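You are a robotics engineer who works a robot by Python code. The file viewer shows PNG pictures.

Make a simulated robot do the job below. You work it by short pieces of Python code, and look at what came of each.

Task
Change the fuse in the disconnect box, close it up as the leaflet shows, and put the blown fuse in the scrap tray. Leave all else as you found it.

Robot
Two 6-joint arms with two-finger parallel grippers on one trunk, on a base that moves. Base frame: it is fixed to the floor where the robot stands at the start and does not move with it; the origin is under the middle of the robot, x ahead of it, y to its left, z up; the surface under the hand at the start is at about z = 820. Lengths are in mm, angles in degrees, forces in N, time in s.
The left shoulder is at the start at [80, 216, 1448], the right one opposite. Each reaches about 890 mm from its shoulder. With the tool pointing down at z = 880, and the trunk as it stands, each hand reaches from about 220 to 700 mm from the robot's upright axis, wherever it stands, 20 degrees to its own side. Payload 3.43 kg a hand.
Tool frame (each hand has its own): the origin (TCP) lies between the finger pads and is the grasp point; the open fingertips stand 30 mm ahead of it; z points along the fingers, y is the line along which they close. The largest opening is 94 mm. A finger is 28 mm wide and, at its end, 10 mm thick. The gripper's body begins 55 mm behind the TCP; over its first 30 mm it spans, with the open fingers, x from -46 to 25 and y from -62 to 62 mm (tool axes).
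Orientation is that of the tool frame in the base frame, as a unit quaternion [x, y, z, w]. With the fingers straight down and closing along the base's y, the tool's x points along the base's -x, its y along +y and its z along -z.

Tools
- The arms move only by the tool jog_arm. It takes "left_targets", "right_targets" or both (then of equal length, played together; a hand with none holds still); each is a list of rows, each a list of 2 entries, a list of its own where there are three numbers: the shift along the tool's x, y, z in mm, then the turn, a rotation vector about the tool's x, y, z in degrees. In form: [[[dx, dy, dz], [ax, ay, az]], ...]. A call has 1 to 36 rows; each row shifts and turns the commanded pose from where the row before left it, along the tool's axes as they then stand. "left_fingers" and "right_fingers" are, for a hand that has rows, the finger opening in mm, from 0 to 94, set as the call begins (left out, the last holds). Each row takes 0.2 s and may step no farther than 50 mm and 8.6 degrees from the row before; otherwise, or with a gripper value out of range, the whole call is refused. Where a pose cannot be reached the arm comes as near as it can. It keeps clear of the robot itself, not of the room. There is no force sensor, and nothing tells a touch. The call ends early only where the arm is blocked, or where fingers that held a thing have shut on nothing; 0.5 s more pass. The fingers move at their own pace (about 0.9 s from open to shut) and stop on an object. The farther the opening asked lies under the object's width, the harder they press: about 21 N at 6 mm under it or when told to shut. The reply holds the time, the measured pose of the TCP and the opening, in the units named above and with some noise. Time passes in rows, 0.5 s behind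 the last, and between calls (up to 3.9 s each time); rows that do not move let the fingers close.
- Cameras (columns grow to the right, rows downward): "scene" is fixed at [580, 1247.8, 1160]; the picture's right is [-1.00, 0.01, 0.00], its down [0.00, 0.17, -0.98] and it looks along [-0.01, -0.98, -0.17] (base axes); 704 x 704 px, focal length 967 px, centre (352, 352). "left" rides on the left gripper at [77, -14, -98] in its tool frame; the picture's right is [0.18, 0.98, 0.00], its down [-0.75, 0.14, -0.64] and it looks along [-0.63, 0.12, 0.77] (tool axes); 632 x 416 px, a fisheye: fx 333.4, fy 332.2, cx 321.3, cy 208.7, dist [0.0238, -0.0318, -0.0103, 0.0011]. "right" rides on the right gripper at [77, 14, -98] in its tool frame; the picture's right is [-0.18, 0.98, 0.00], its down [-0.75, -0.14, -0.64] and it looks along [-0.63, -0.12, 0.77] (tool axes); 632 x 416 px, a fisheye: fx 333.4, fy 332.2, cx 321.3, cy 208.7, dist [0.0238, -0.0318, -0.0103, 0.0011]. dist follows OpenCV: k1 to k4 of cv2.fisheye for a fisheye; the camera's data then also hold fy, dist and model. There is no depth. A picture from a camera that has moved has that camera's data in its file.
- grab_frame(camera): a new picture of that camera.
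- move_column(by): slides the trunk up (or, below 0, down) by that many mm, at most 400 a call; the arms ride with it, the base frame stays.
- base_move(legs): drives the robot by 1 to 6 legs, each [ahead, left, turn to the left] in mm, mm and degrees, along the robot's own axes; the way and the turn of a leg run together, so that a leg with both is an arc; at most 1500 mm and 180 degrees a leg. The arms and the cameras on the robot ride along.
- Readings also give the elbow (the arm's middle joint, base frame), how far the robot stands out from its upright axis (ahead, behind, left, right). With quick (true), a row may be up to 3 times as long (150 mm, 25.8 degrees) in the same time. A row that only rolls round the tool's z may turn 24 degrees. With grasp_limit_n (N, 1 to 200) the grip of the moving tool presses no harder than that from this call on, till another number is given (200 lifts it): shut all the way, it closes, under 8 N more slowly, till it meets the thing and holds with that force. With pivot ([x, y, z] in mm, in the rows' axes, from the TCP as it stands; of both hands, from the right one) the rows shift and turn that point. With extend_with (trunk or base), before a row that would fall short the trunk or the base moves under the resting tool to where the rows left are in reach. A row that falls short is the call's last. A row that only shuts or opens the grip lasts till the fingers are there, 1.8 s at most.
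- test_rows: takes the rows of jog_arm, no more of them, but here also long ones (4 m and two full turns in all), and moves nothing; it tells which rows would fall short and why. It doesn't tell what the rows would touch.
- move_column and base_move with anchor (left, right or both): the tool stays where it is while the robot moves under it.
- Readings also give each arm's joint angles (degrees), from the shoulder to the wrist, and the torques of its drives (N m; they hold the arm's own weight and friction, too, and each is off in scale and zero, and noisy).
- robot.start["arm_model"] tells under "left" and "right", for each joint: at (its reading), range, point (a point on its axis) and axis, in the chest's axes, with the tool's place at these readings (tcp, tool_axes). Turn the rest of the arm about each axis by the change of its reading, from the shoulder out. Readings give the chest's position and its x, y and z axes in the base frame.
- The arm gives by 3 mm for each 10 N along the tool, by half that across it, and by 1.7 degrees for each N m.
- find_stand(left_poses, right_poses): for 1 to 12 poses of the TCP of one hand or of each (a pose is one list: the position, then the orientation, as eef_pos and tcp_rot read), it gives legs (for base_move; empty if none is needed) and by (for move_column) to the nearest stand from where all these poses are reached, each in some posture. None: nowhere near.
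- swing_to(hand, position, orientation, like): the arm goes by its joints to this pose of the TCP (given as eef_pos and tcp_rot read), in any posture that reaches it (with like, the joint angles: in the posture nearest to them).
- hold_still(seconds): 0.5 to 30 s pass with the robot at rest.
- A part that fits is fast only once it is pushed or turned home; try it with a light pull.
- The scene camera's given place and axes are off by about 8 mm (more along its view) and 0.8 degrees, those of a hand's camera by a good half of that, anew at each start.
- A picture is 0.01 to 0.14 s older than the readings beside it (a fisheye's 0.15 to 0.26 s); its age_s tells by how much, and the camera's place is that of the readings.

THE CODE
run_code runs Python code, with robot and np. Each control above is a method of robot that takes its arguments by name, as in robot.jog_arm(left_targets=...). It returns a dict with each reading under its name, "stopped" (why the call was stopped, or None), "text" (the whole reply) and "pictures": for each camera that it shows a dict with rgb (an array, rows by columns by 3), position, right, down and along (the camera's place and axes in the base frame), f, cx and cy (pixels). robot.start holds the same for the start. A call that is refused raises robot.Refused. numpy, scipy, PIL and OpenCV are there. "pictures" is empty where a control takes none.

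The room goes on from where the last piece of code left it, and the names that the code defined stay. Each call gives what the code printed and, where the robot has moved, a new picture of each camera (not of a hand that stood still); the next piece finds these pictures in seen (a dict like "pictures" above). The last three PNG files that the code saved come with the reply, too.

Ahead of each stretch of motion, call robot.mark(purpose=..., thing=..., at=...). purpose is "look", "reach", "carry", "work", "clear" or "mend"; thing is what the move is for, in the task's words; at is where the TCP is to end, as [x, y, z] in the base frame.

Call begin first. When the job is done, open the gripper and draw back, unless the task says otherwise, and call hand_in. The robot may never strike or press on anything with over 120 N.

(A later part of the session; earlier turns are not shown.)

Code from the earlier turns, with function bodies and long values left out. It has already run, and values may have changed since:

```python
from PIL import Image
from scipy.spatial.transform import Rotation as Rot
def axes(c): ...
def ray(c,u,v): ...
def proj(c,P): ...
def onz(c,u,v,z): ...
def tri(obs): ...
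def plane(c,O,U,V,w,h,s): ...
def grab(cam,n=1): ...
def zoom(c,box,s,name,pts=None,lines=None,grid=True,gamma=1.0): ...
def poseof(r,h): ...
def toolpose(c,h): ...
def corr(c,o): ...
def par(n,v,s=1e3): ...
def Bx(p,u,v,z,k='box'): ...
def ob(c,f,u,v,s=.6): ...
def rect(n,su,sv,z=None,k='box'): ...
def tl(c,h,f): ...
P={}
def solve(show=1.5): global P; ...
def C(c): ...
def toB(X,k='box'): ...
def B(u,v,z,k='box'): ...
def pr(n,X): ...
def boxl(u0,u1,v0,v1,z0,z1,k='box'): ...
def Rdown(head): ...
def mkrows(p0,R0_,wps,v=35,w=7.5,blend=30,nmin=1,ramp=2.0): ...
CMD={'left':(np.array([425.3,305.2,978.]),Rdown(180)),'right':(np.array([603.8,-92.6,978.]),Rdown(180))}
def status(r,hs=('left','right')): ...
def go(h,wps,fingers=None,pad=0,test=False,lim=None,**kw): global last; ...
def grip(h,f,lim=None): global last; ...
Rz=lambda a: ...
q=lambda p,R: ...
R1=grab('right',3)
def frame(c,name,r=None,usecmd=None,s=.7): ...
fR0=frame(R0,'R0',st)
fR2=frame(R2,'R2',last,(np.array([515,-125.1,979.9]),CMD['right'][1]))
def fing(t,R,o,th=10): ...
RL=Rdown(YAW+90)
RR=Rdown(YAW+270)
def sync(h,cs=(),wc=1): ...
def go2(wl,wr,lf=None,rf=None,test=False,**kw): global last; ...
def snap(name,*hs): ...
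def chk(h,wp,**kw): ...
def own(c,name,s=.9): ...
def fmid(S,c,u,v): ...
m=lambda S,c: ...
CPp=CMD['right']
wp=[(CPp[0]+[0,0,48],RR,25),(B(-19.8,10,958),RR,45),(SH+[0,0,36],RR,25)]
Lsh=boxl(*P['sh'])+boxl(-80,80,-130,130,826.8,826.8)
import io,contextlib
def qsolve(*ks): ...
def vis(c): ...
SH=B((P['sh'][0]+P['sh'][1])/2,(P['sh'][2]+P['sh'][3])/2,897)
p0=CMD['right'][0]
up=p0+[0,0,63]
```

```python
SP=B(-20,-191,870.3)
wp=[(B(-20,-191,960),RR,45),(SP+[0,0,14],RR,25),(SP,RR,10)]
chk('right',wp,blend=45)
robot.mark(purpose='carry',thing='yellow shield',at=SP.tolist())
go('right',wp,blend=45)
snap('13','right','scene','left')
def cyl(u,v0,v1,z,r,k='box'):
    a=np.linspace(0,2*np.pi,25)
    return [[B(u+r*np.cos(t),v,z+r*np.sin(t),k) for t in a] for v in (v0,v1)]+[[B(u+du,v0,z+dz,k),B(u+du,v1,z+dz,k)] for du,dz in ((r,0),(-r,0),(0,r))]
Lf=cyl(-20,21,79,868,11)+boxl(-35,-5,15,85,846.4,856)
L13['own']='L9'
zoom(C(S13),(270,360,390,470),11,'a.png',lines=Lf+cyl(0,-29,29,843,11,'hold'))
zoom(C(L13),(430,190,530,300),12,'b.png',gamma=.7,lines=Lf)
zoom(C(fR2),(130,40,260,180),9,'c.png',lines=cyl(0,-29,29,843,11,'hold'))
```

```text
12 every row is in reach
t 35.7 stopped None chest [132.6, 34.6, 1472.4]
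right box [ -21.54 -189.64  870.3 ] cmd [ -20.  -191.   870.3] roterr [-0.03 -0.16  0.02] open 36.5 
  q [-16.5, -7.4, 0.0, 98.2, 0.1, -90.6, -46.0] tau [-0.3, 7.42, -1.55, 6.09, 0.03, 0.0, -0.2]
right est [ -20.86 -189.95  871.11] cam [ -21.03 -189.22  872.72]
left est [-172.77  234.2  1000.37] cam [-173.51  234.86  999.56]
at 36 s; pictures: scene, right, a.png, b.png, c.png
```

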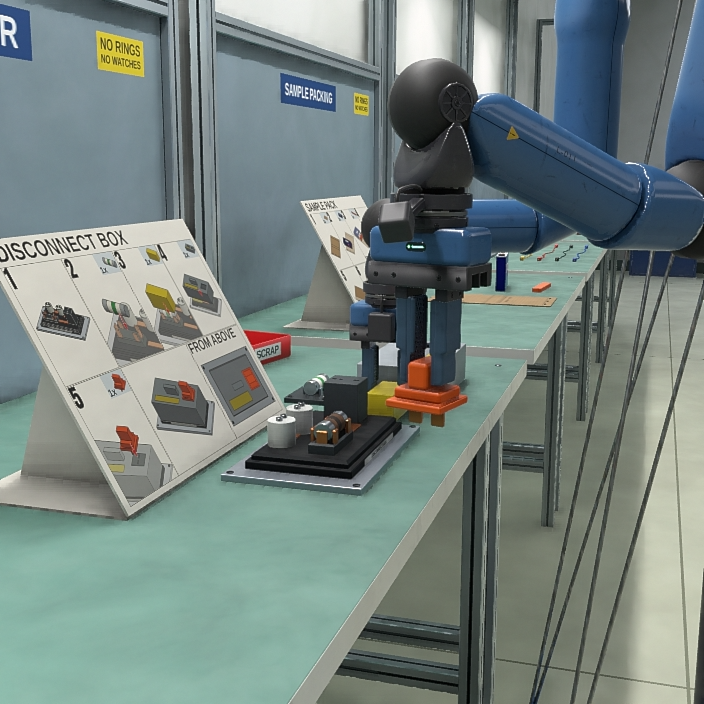

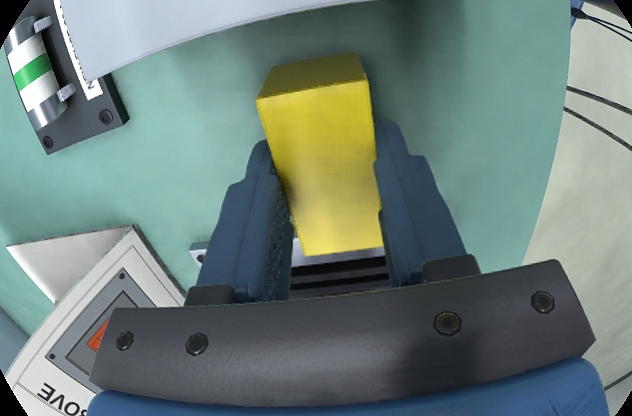

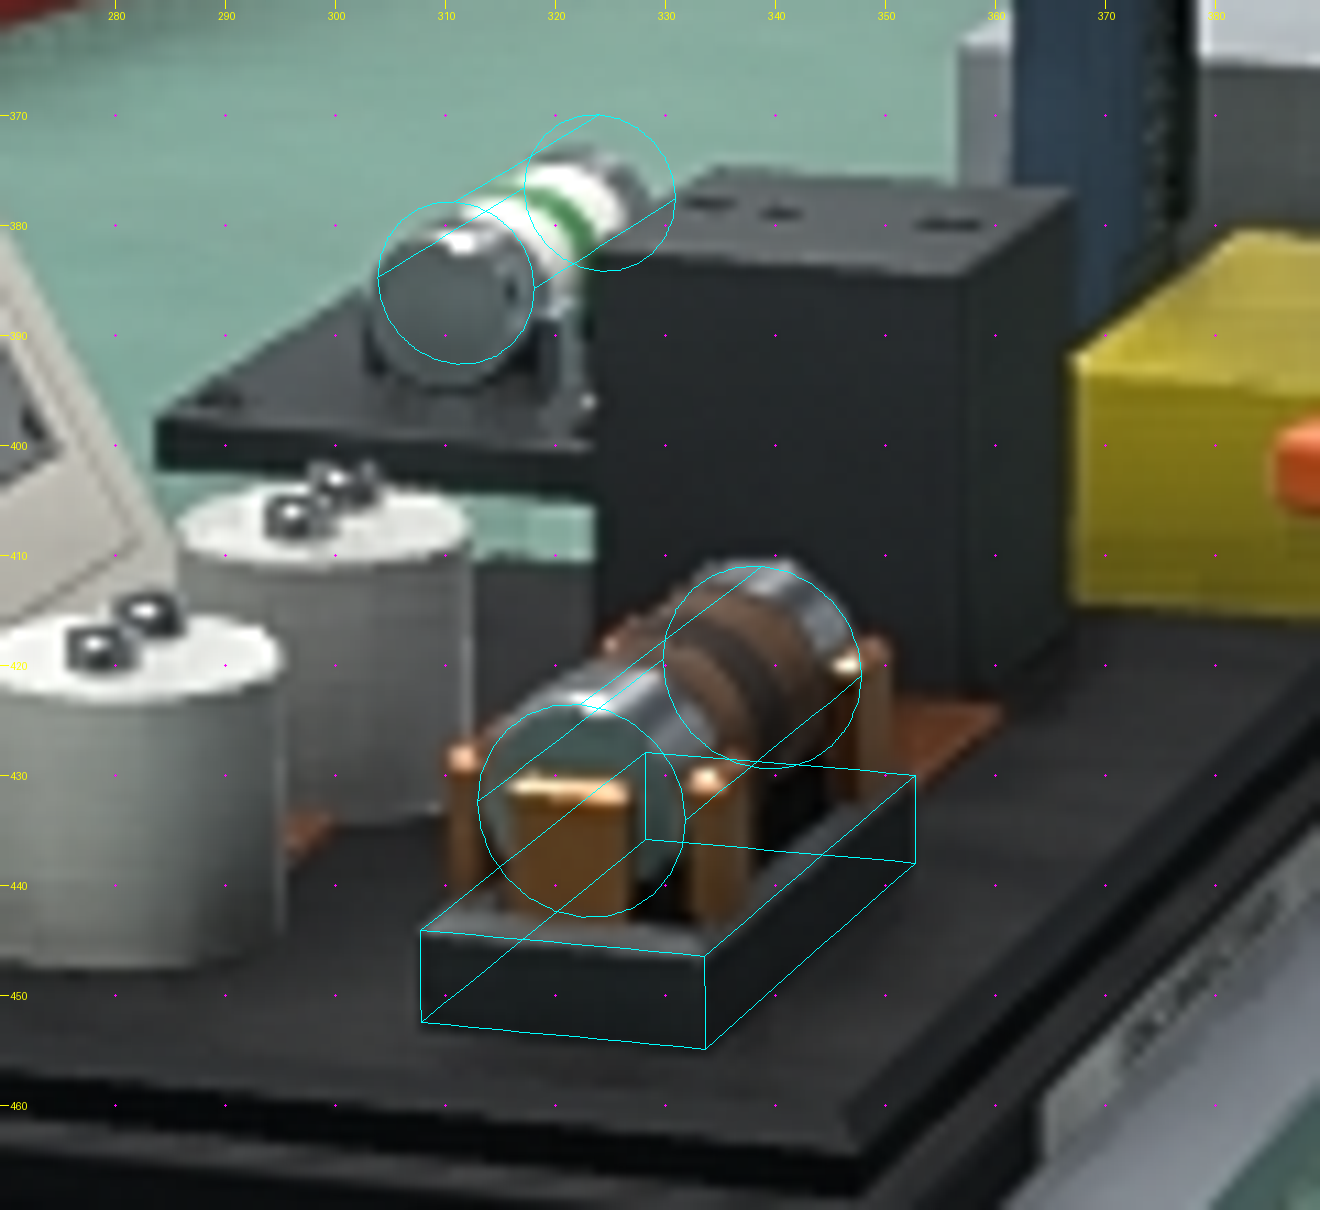

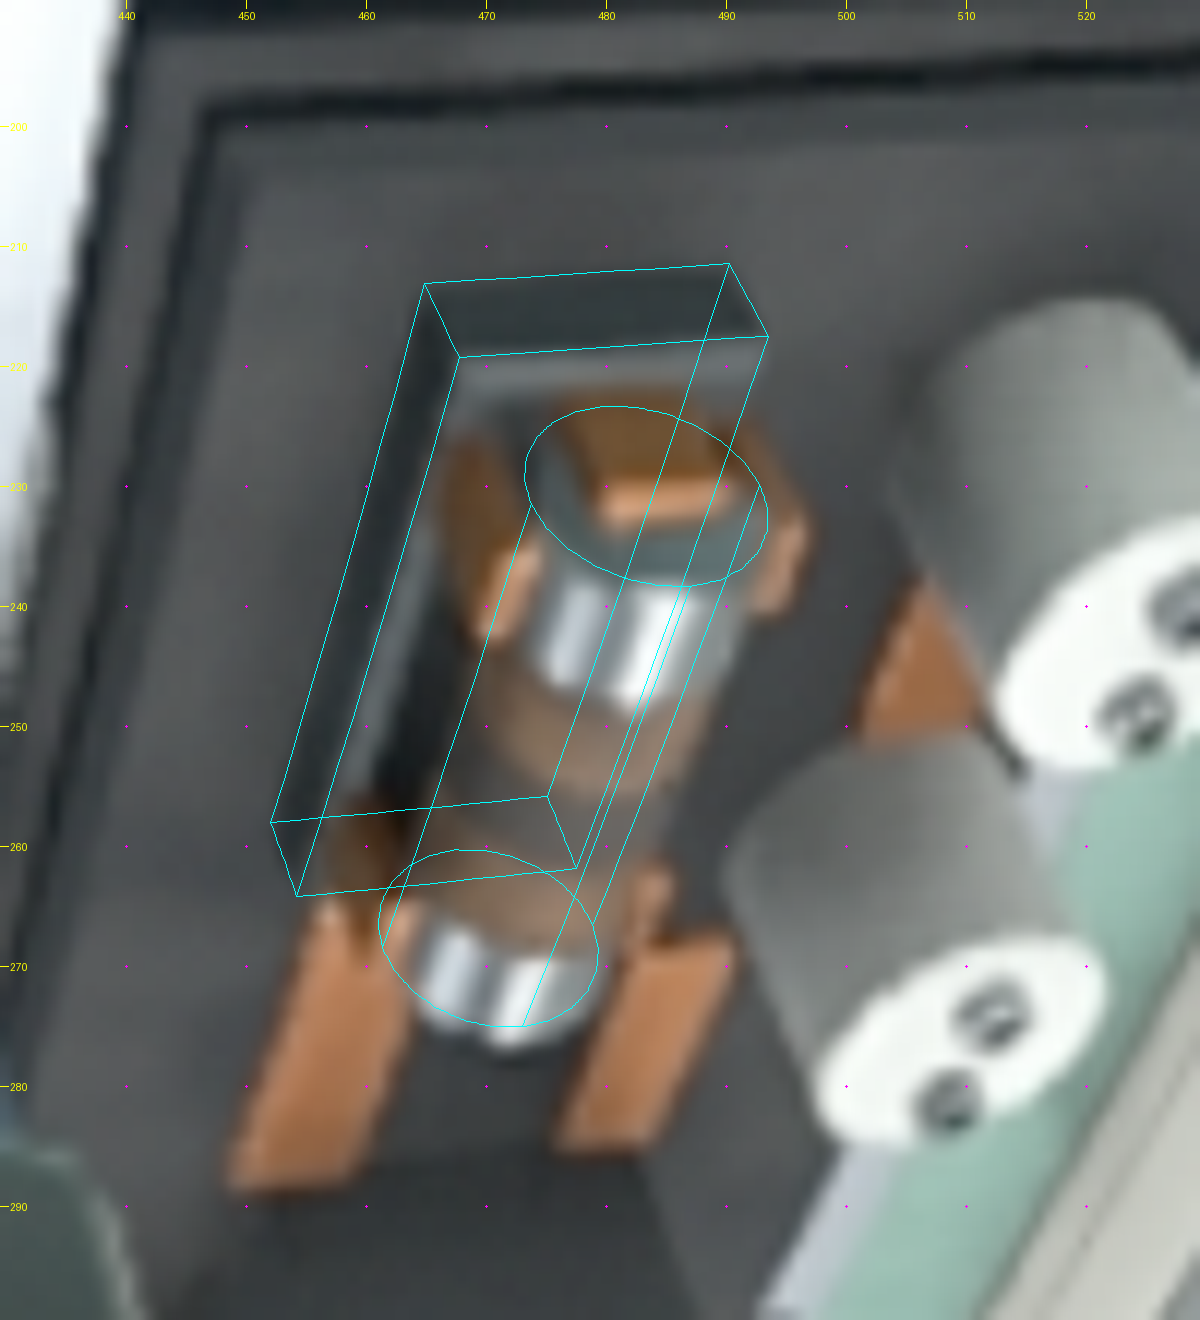

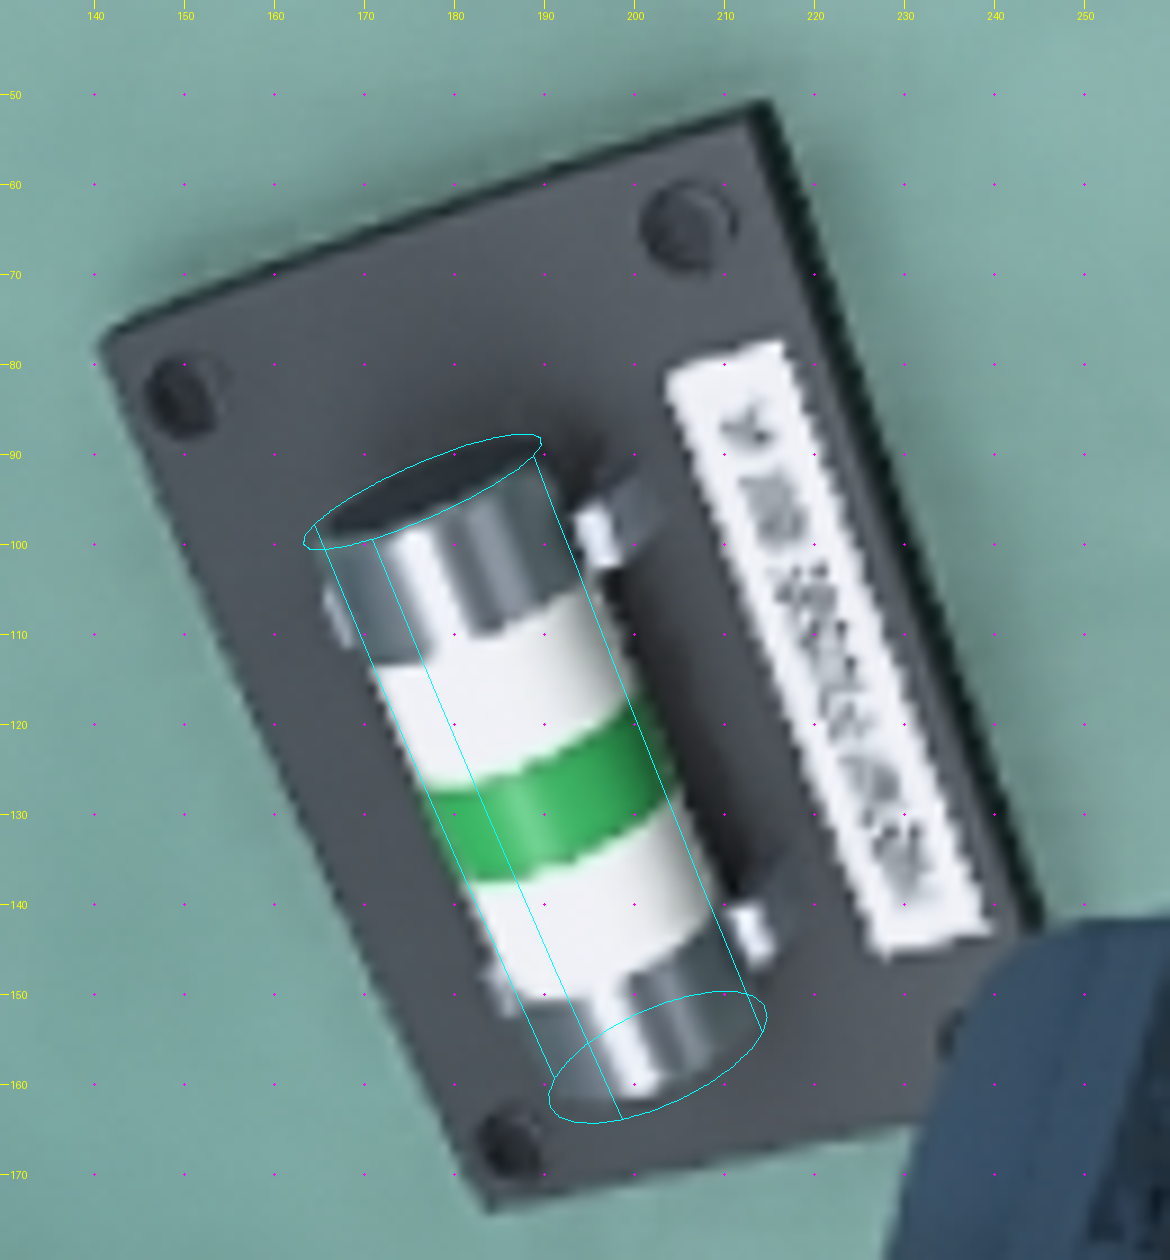

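```python
SPp=CMD['right']
robot.mark(purpose='clear',thing='yellow shield',at=(SPp[0]+[0,0,75]).tolist())
grip('right',49)
FU=B(-20,49.7,890)
wp=[(SPp[0]+[0,0,78],RR,28),(B(-20,25,948),RR,45),(FU+[0,0,36],RR,22)]
chk('right',wp,blend=30)
robot.mark(purpose='reach',thing='blown fuse',at=FU.tolist())
go('right',wp,blend=30)
snap('14','right','scene')
Lf=cyl(-20,20.7,78.7,868.5,11)+boxl(-35,-5,15,85,846.4,856)
T=[B(*P['term%d'%i]) for i in range(4)]
zoom(C(R14),(160,0,420,220),6,'a.png',lines=Lf,pts=T,gamma=.7)
zoom(C(S14),(270,360,390,470),11,'b.png',lines=Lf+fing(*R14['tool'],49),gamma=.7)
```

```text
t 36.4 stopped None chest [132.6, 34.7, 1472.5]
right box [ -21.35 -189.26  870.8 ] cmd [ -20.86 -189.95  871.11] roterr [-0.03 -0.03  0.01] open 49.1 
  q [-16.6, -7.5, 0.0, 98.4, 0.1, -90.8, -45.9] tau [-0.25, 6.65, -1.46, 6.13, 0.0, -0.07, -0.19]
12 every row is in reach
t 39.2 stopped None chest [132.7, 34.7, 1472.5]
right box [-18.63  48.53 926.1 ] cmd [-20.   49.7 926. ] roterr [0.19 0.13 0.02] open 49.1 
  q [-36.4, 25.0, 0.0, 66.4, -0.1, -91.4, -26.2] tau [-0.6, 16.68, -1.55, 6.33, 0.06, -0.13, -0.16]
right est [-19.75  49.36 925.74] cam [-20.62  49.85 925.12]
at 39 s; pictures: scene, right, a.png, b.png
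```

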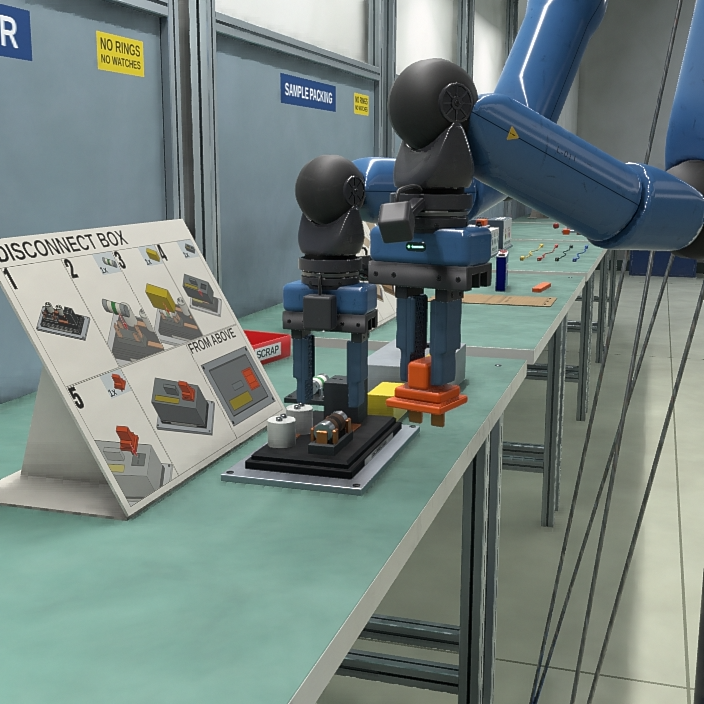

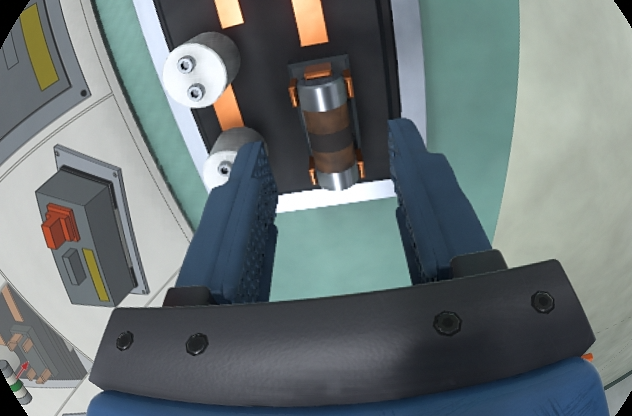

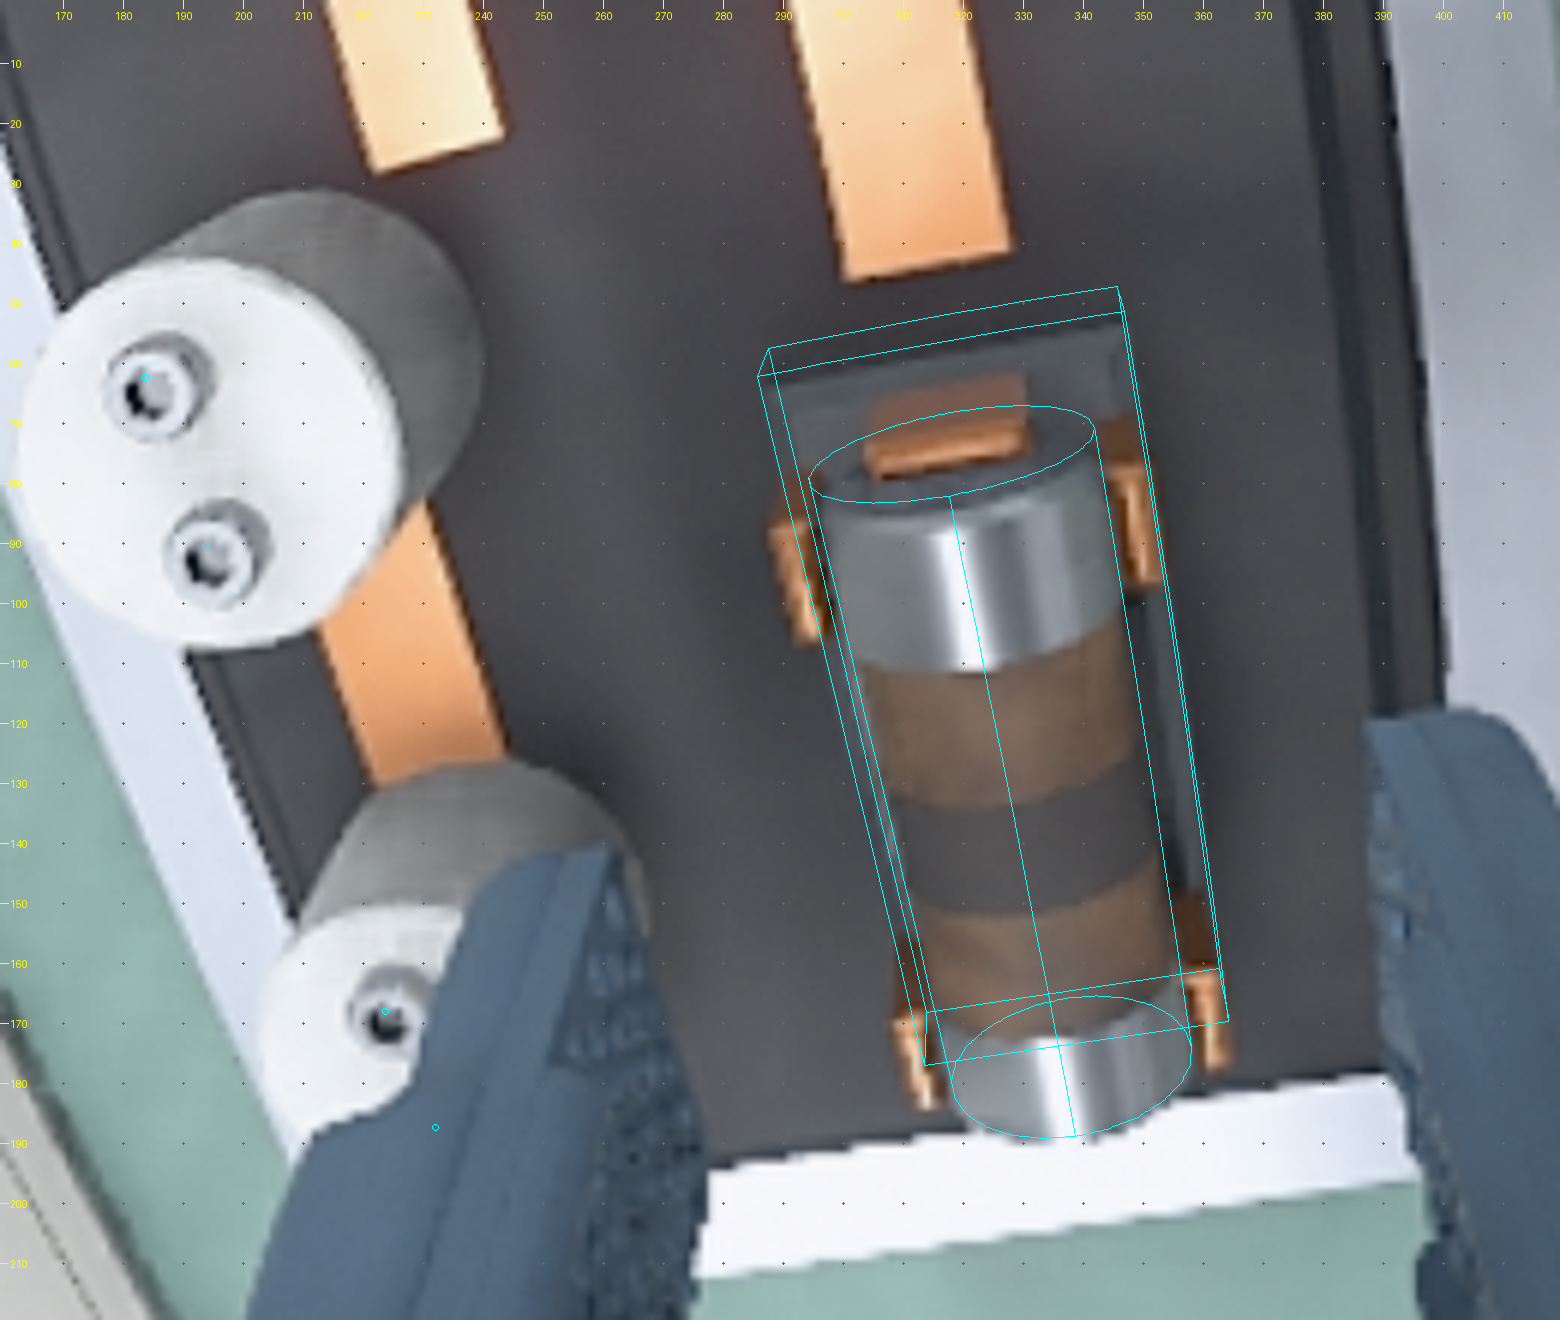

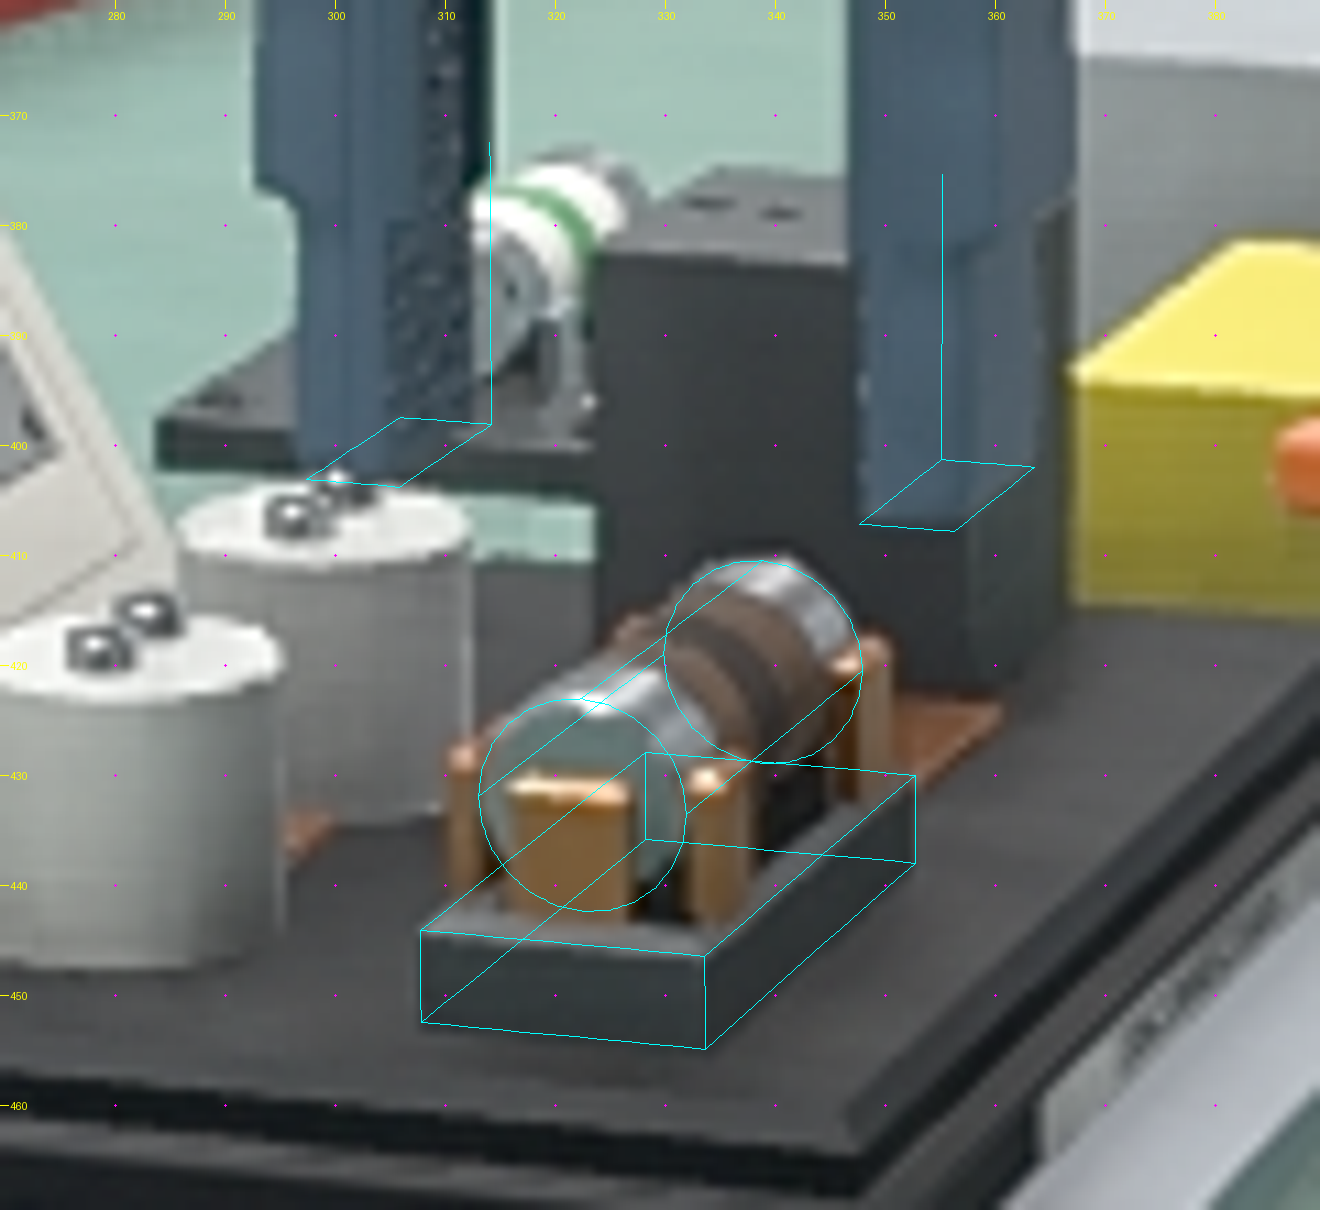

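```python
FU=B(-20.3,50.5,890)
robot.mark(purpose='reach',thing='blown fuse',at=FU.tolist())
go('right',[(FU,RR)],v=18,fingers=38)
grip('right',0)
snap('15','right','scene','left');L15['own']='L9'
FUp=CMD['right']
zoom(C(R15),(220,40,440,260),6,'a.png',lines=Lf,gamma=.7)
zoom(C(L15),(430,190,530,300),10,'b.png',gamma=.7)
# tray
TR=lambda a,b,z:B(260+a*.985+b*.174,-549-a*.174+b*.985,z)
Lt=[[TR(a,b,z) for a,b in [(0,0),(110,0),(110,150),(0,150),(0,0)]] for z in (820,858)]
zoom(C(fR0),(20,190,180,330),5,'t1.png',lines=Lt);zoom(C(R1),(0,130,160,270),5,'t2.png',lines=Lt)
Image.fromarray(np.hstack([np.array(Image.open(n)) for n in ('t1.png','t2.png')])).save('c.png')
import os;os.remove('t1.png');os.remove('t2.png')
```

```text
t 40.4 stopped None chest [132.7, 34.8, 1472.5]
right box [-20.46  48.99 888.8 ] cmd [-20.3  50.5 890. ] roterr [0.19 0.13 0.02] open 38.2 
  q [-36.4, 26.3, 0.0, 57.6, -0.1, -83.9, -26.1] tau [-0.24, 17.86, -1.49, 5.88, 0.0, -0.02, -0.18]
t 41.1 stopped None chest [132.2, 35.0, 1472.4]
right box [-21.09  49.31 888.5 ] cmd [-20.3  50.5 890. ] roterr [0.03 0.16 0.02] open 20.7 
  q [-36.4, 26.4, 0.0, 57.4, 0.0, -83.8, -26.1] tau [0.67, 17.7, -1.49, 6.6, -0.43, 0.1, -0.15]
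right est [-20.79  50.   888.98] cam [-20.97  50.18 888.44]
left est [-173.05  234.32 1000.38] cam [-173.88  235.13  999.57]
at 41 s; pictures: scene, right, a.png, b.png, c.png
```

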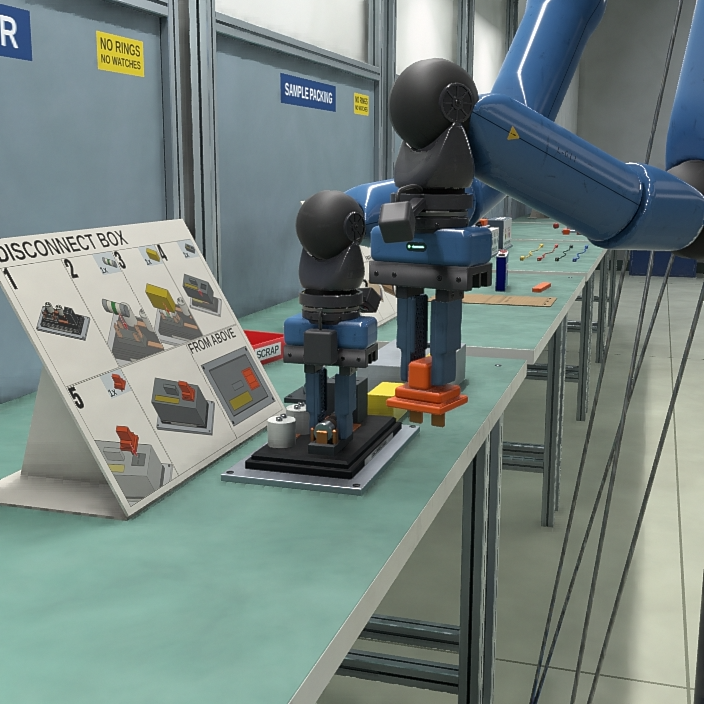

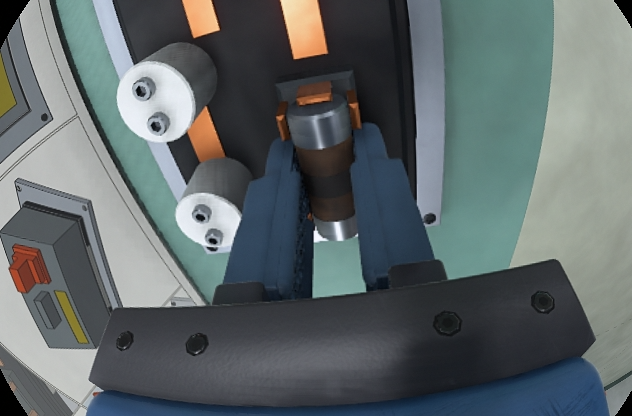

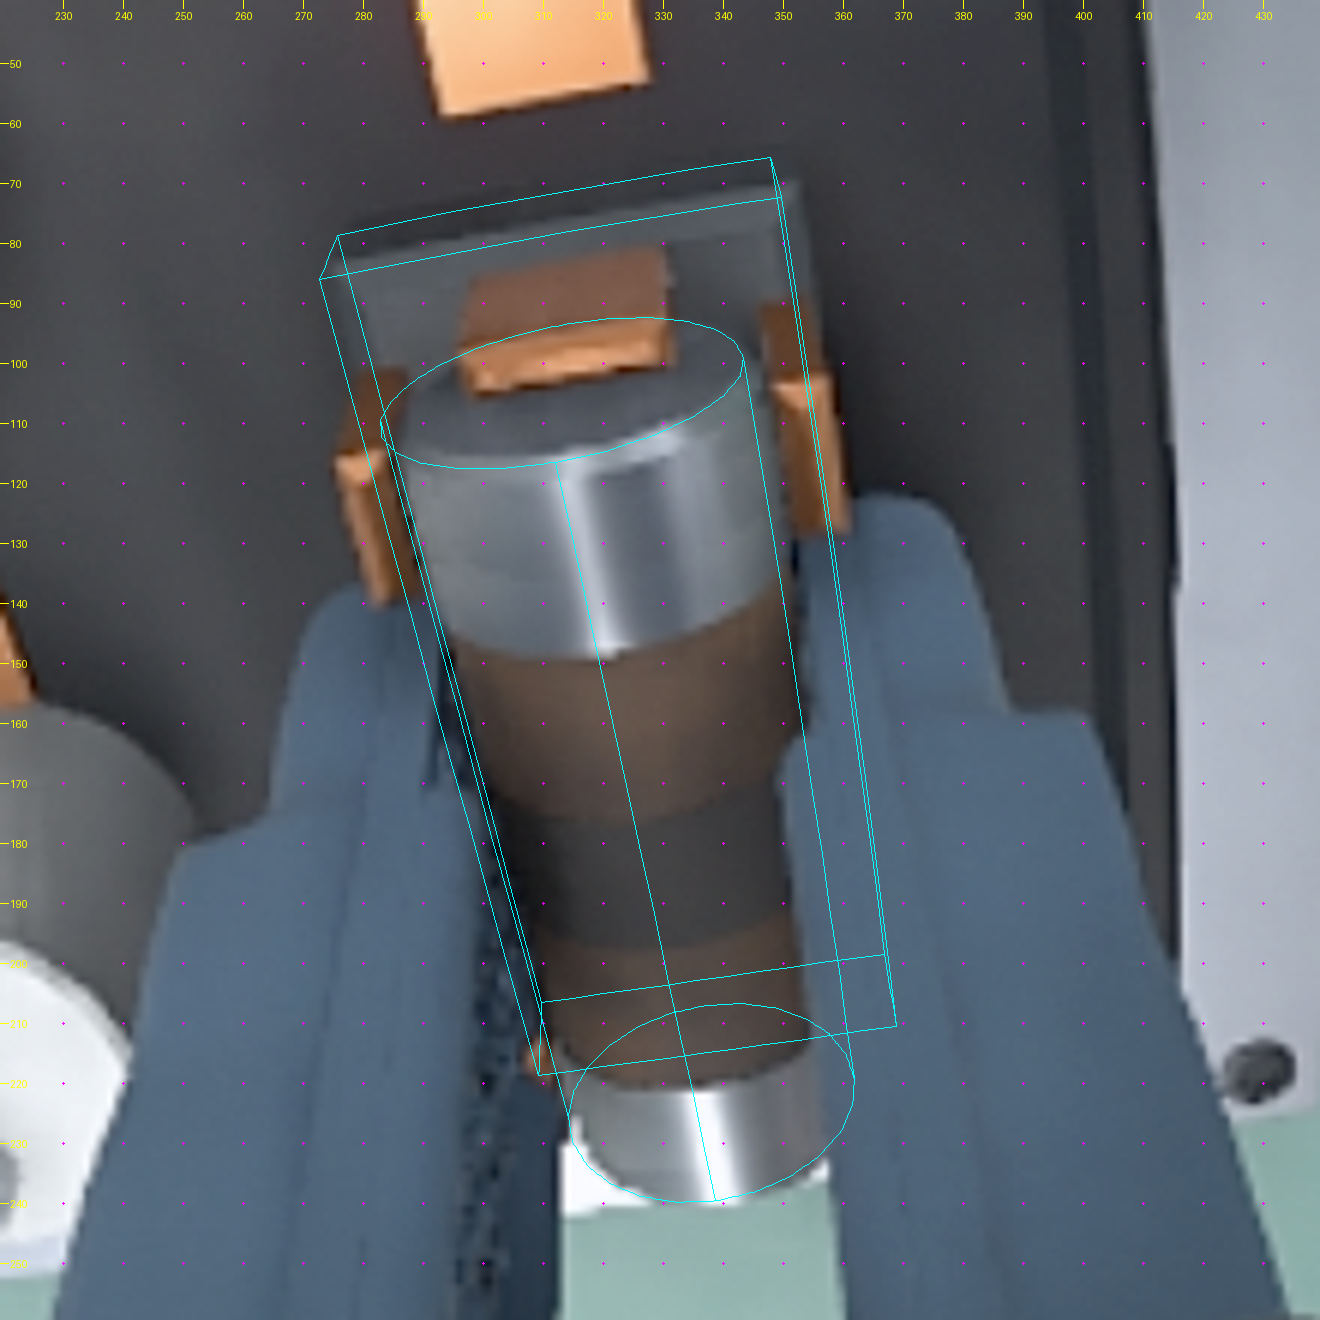

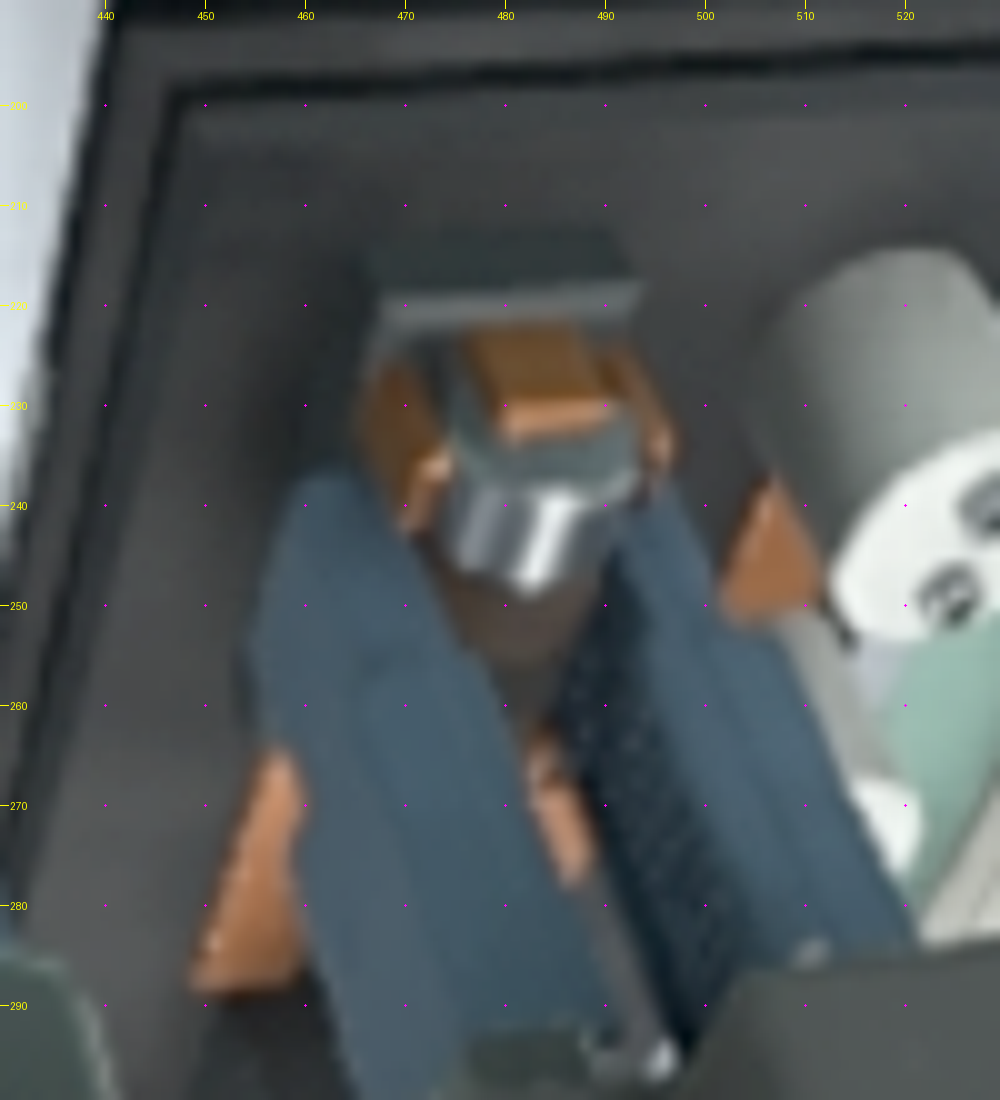

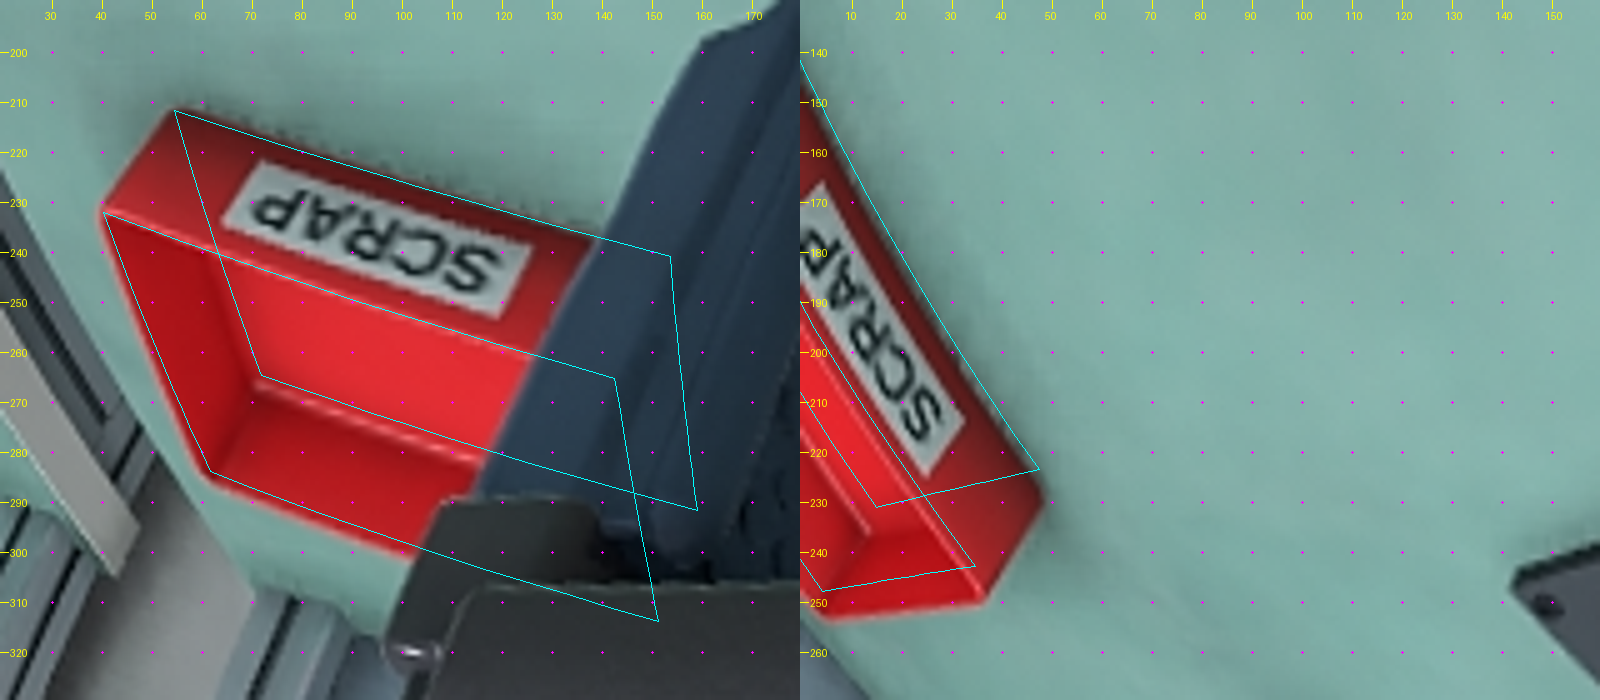

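```python
p0=CMD['right'][0]
up=p0+[0,0,55]
robot.mark(purpose='work',thing='blown fuse',at=up.tolist())
go('right',[(p0+[0,0,16],None,6),(up,None,16)],ramp=1)
snap('16','right','scene','left');L16['own']='L9'
zoom(C(R16),(160,0,420,260),5,'a.png',lines=Lf,pts=T,gamma=.7)
zoom(C(S16),(270,350,390,470),10,'b.png',gamma=.7)
def tiltout(R,a): return R@Rot.from_rotvec([np.radians(a),0,0]).as_matrix()
for a in (0,10,14,18):
    Rt=tiltout(Rz(-10)@RR,a); tp=TR(58,81,839)-Rt@[0,0,21]
    print(a,Rt[:,2],toB(tp))
    go('right',[(B(30,-200,960),RR,45),(tp+[0,0,85],Rt,45),(tp,Rt,22)],blend=60,test=True)
```

```text
t 43.0 stopped None chest [132.8, 34.7, 1472.4]
right box [-19.02  51.03 943.1 ] cmd [-20.79  50.   943.98] roterr [0.15 0.04 0.04] open 20.7 
  q [-36.4, 24.9, 0.0, 69.6, -0.1, -94.5, -26.1] tau [-0.79, 17.95, -1.47, 5.99, -0.02, -0.13, -0.15]
right est [-19.38  50.32 943.19] cam [-18.35  49.95 942.5 ]
left est [-172.77  234.28 1000.31] cam [-173.35  235.01  999.46]
0 [ 0.  0. -1.] [ 331.22 -479.31  860.  ]
21 right hand would fall short: row 19, 20, 21 (row 19: the arm is stretched; short by 12.0 mm and 0.0 degrees; the last pose is in reach with the trunk moved by -150.0 mm; with extend_with the robot looks for a place from which the rows are in reach)
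10 [ 0.15 -0.08 -0.98] [ 327.63 -478.68  859.68]
21 every row is in reach
14 [ 0.21 -0.11 -0.97] [ 326.22 -478.43  859.38]
21 every row is in reach
18 [ 0.27 -0.14 -0.95] [ 324.83 -478.19  858.97]
21 every row is in reach
at 43 s; pictures: scene, right, a.png, b.png
```

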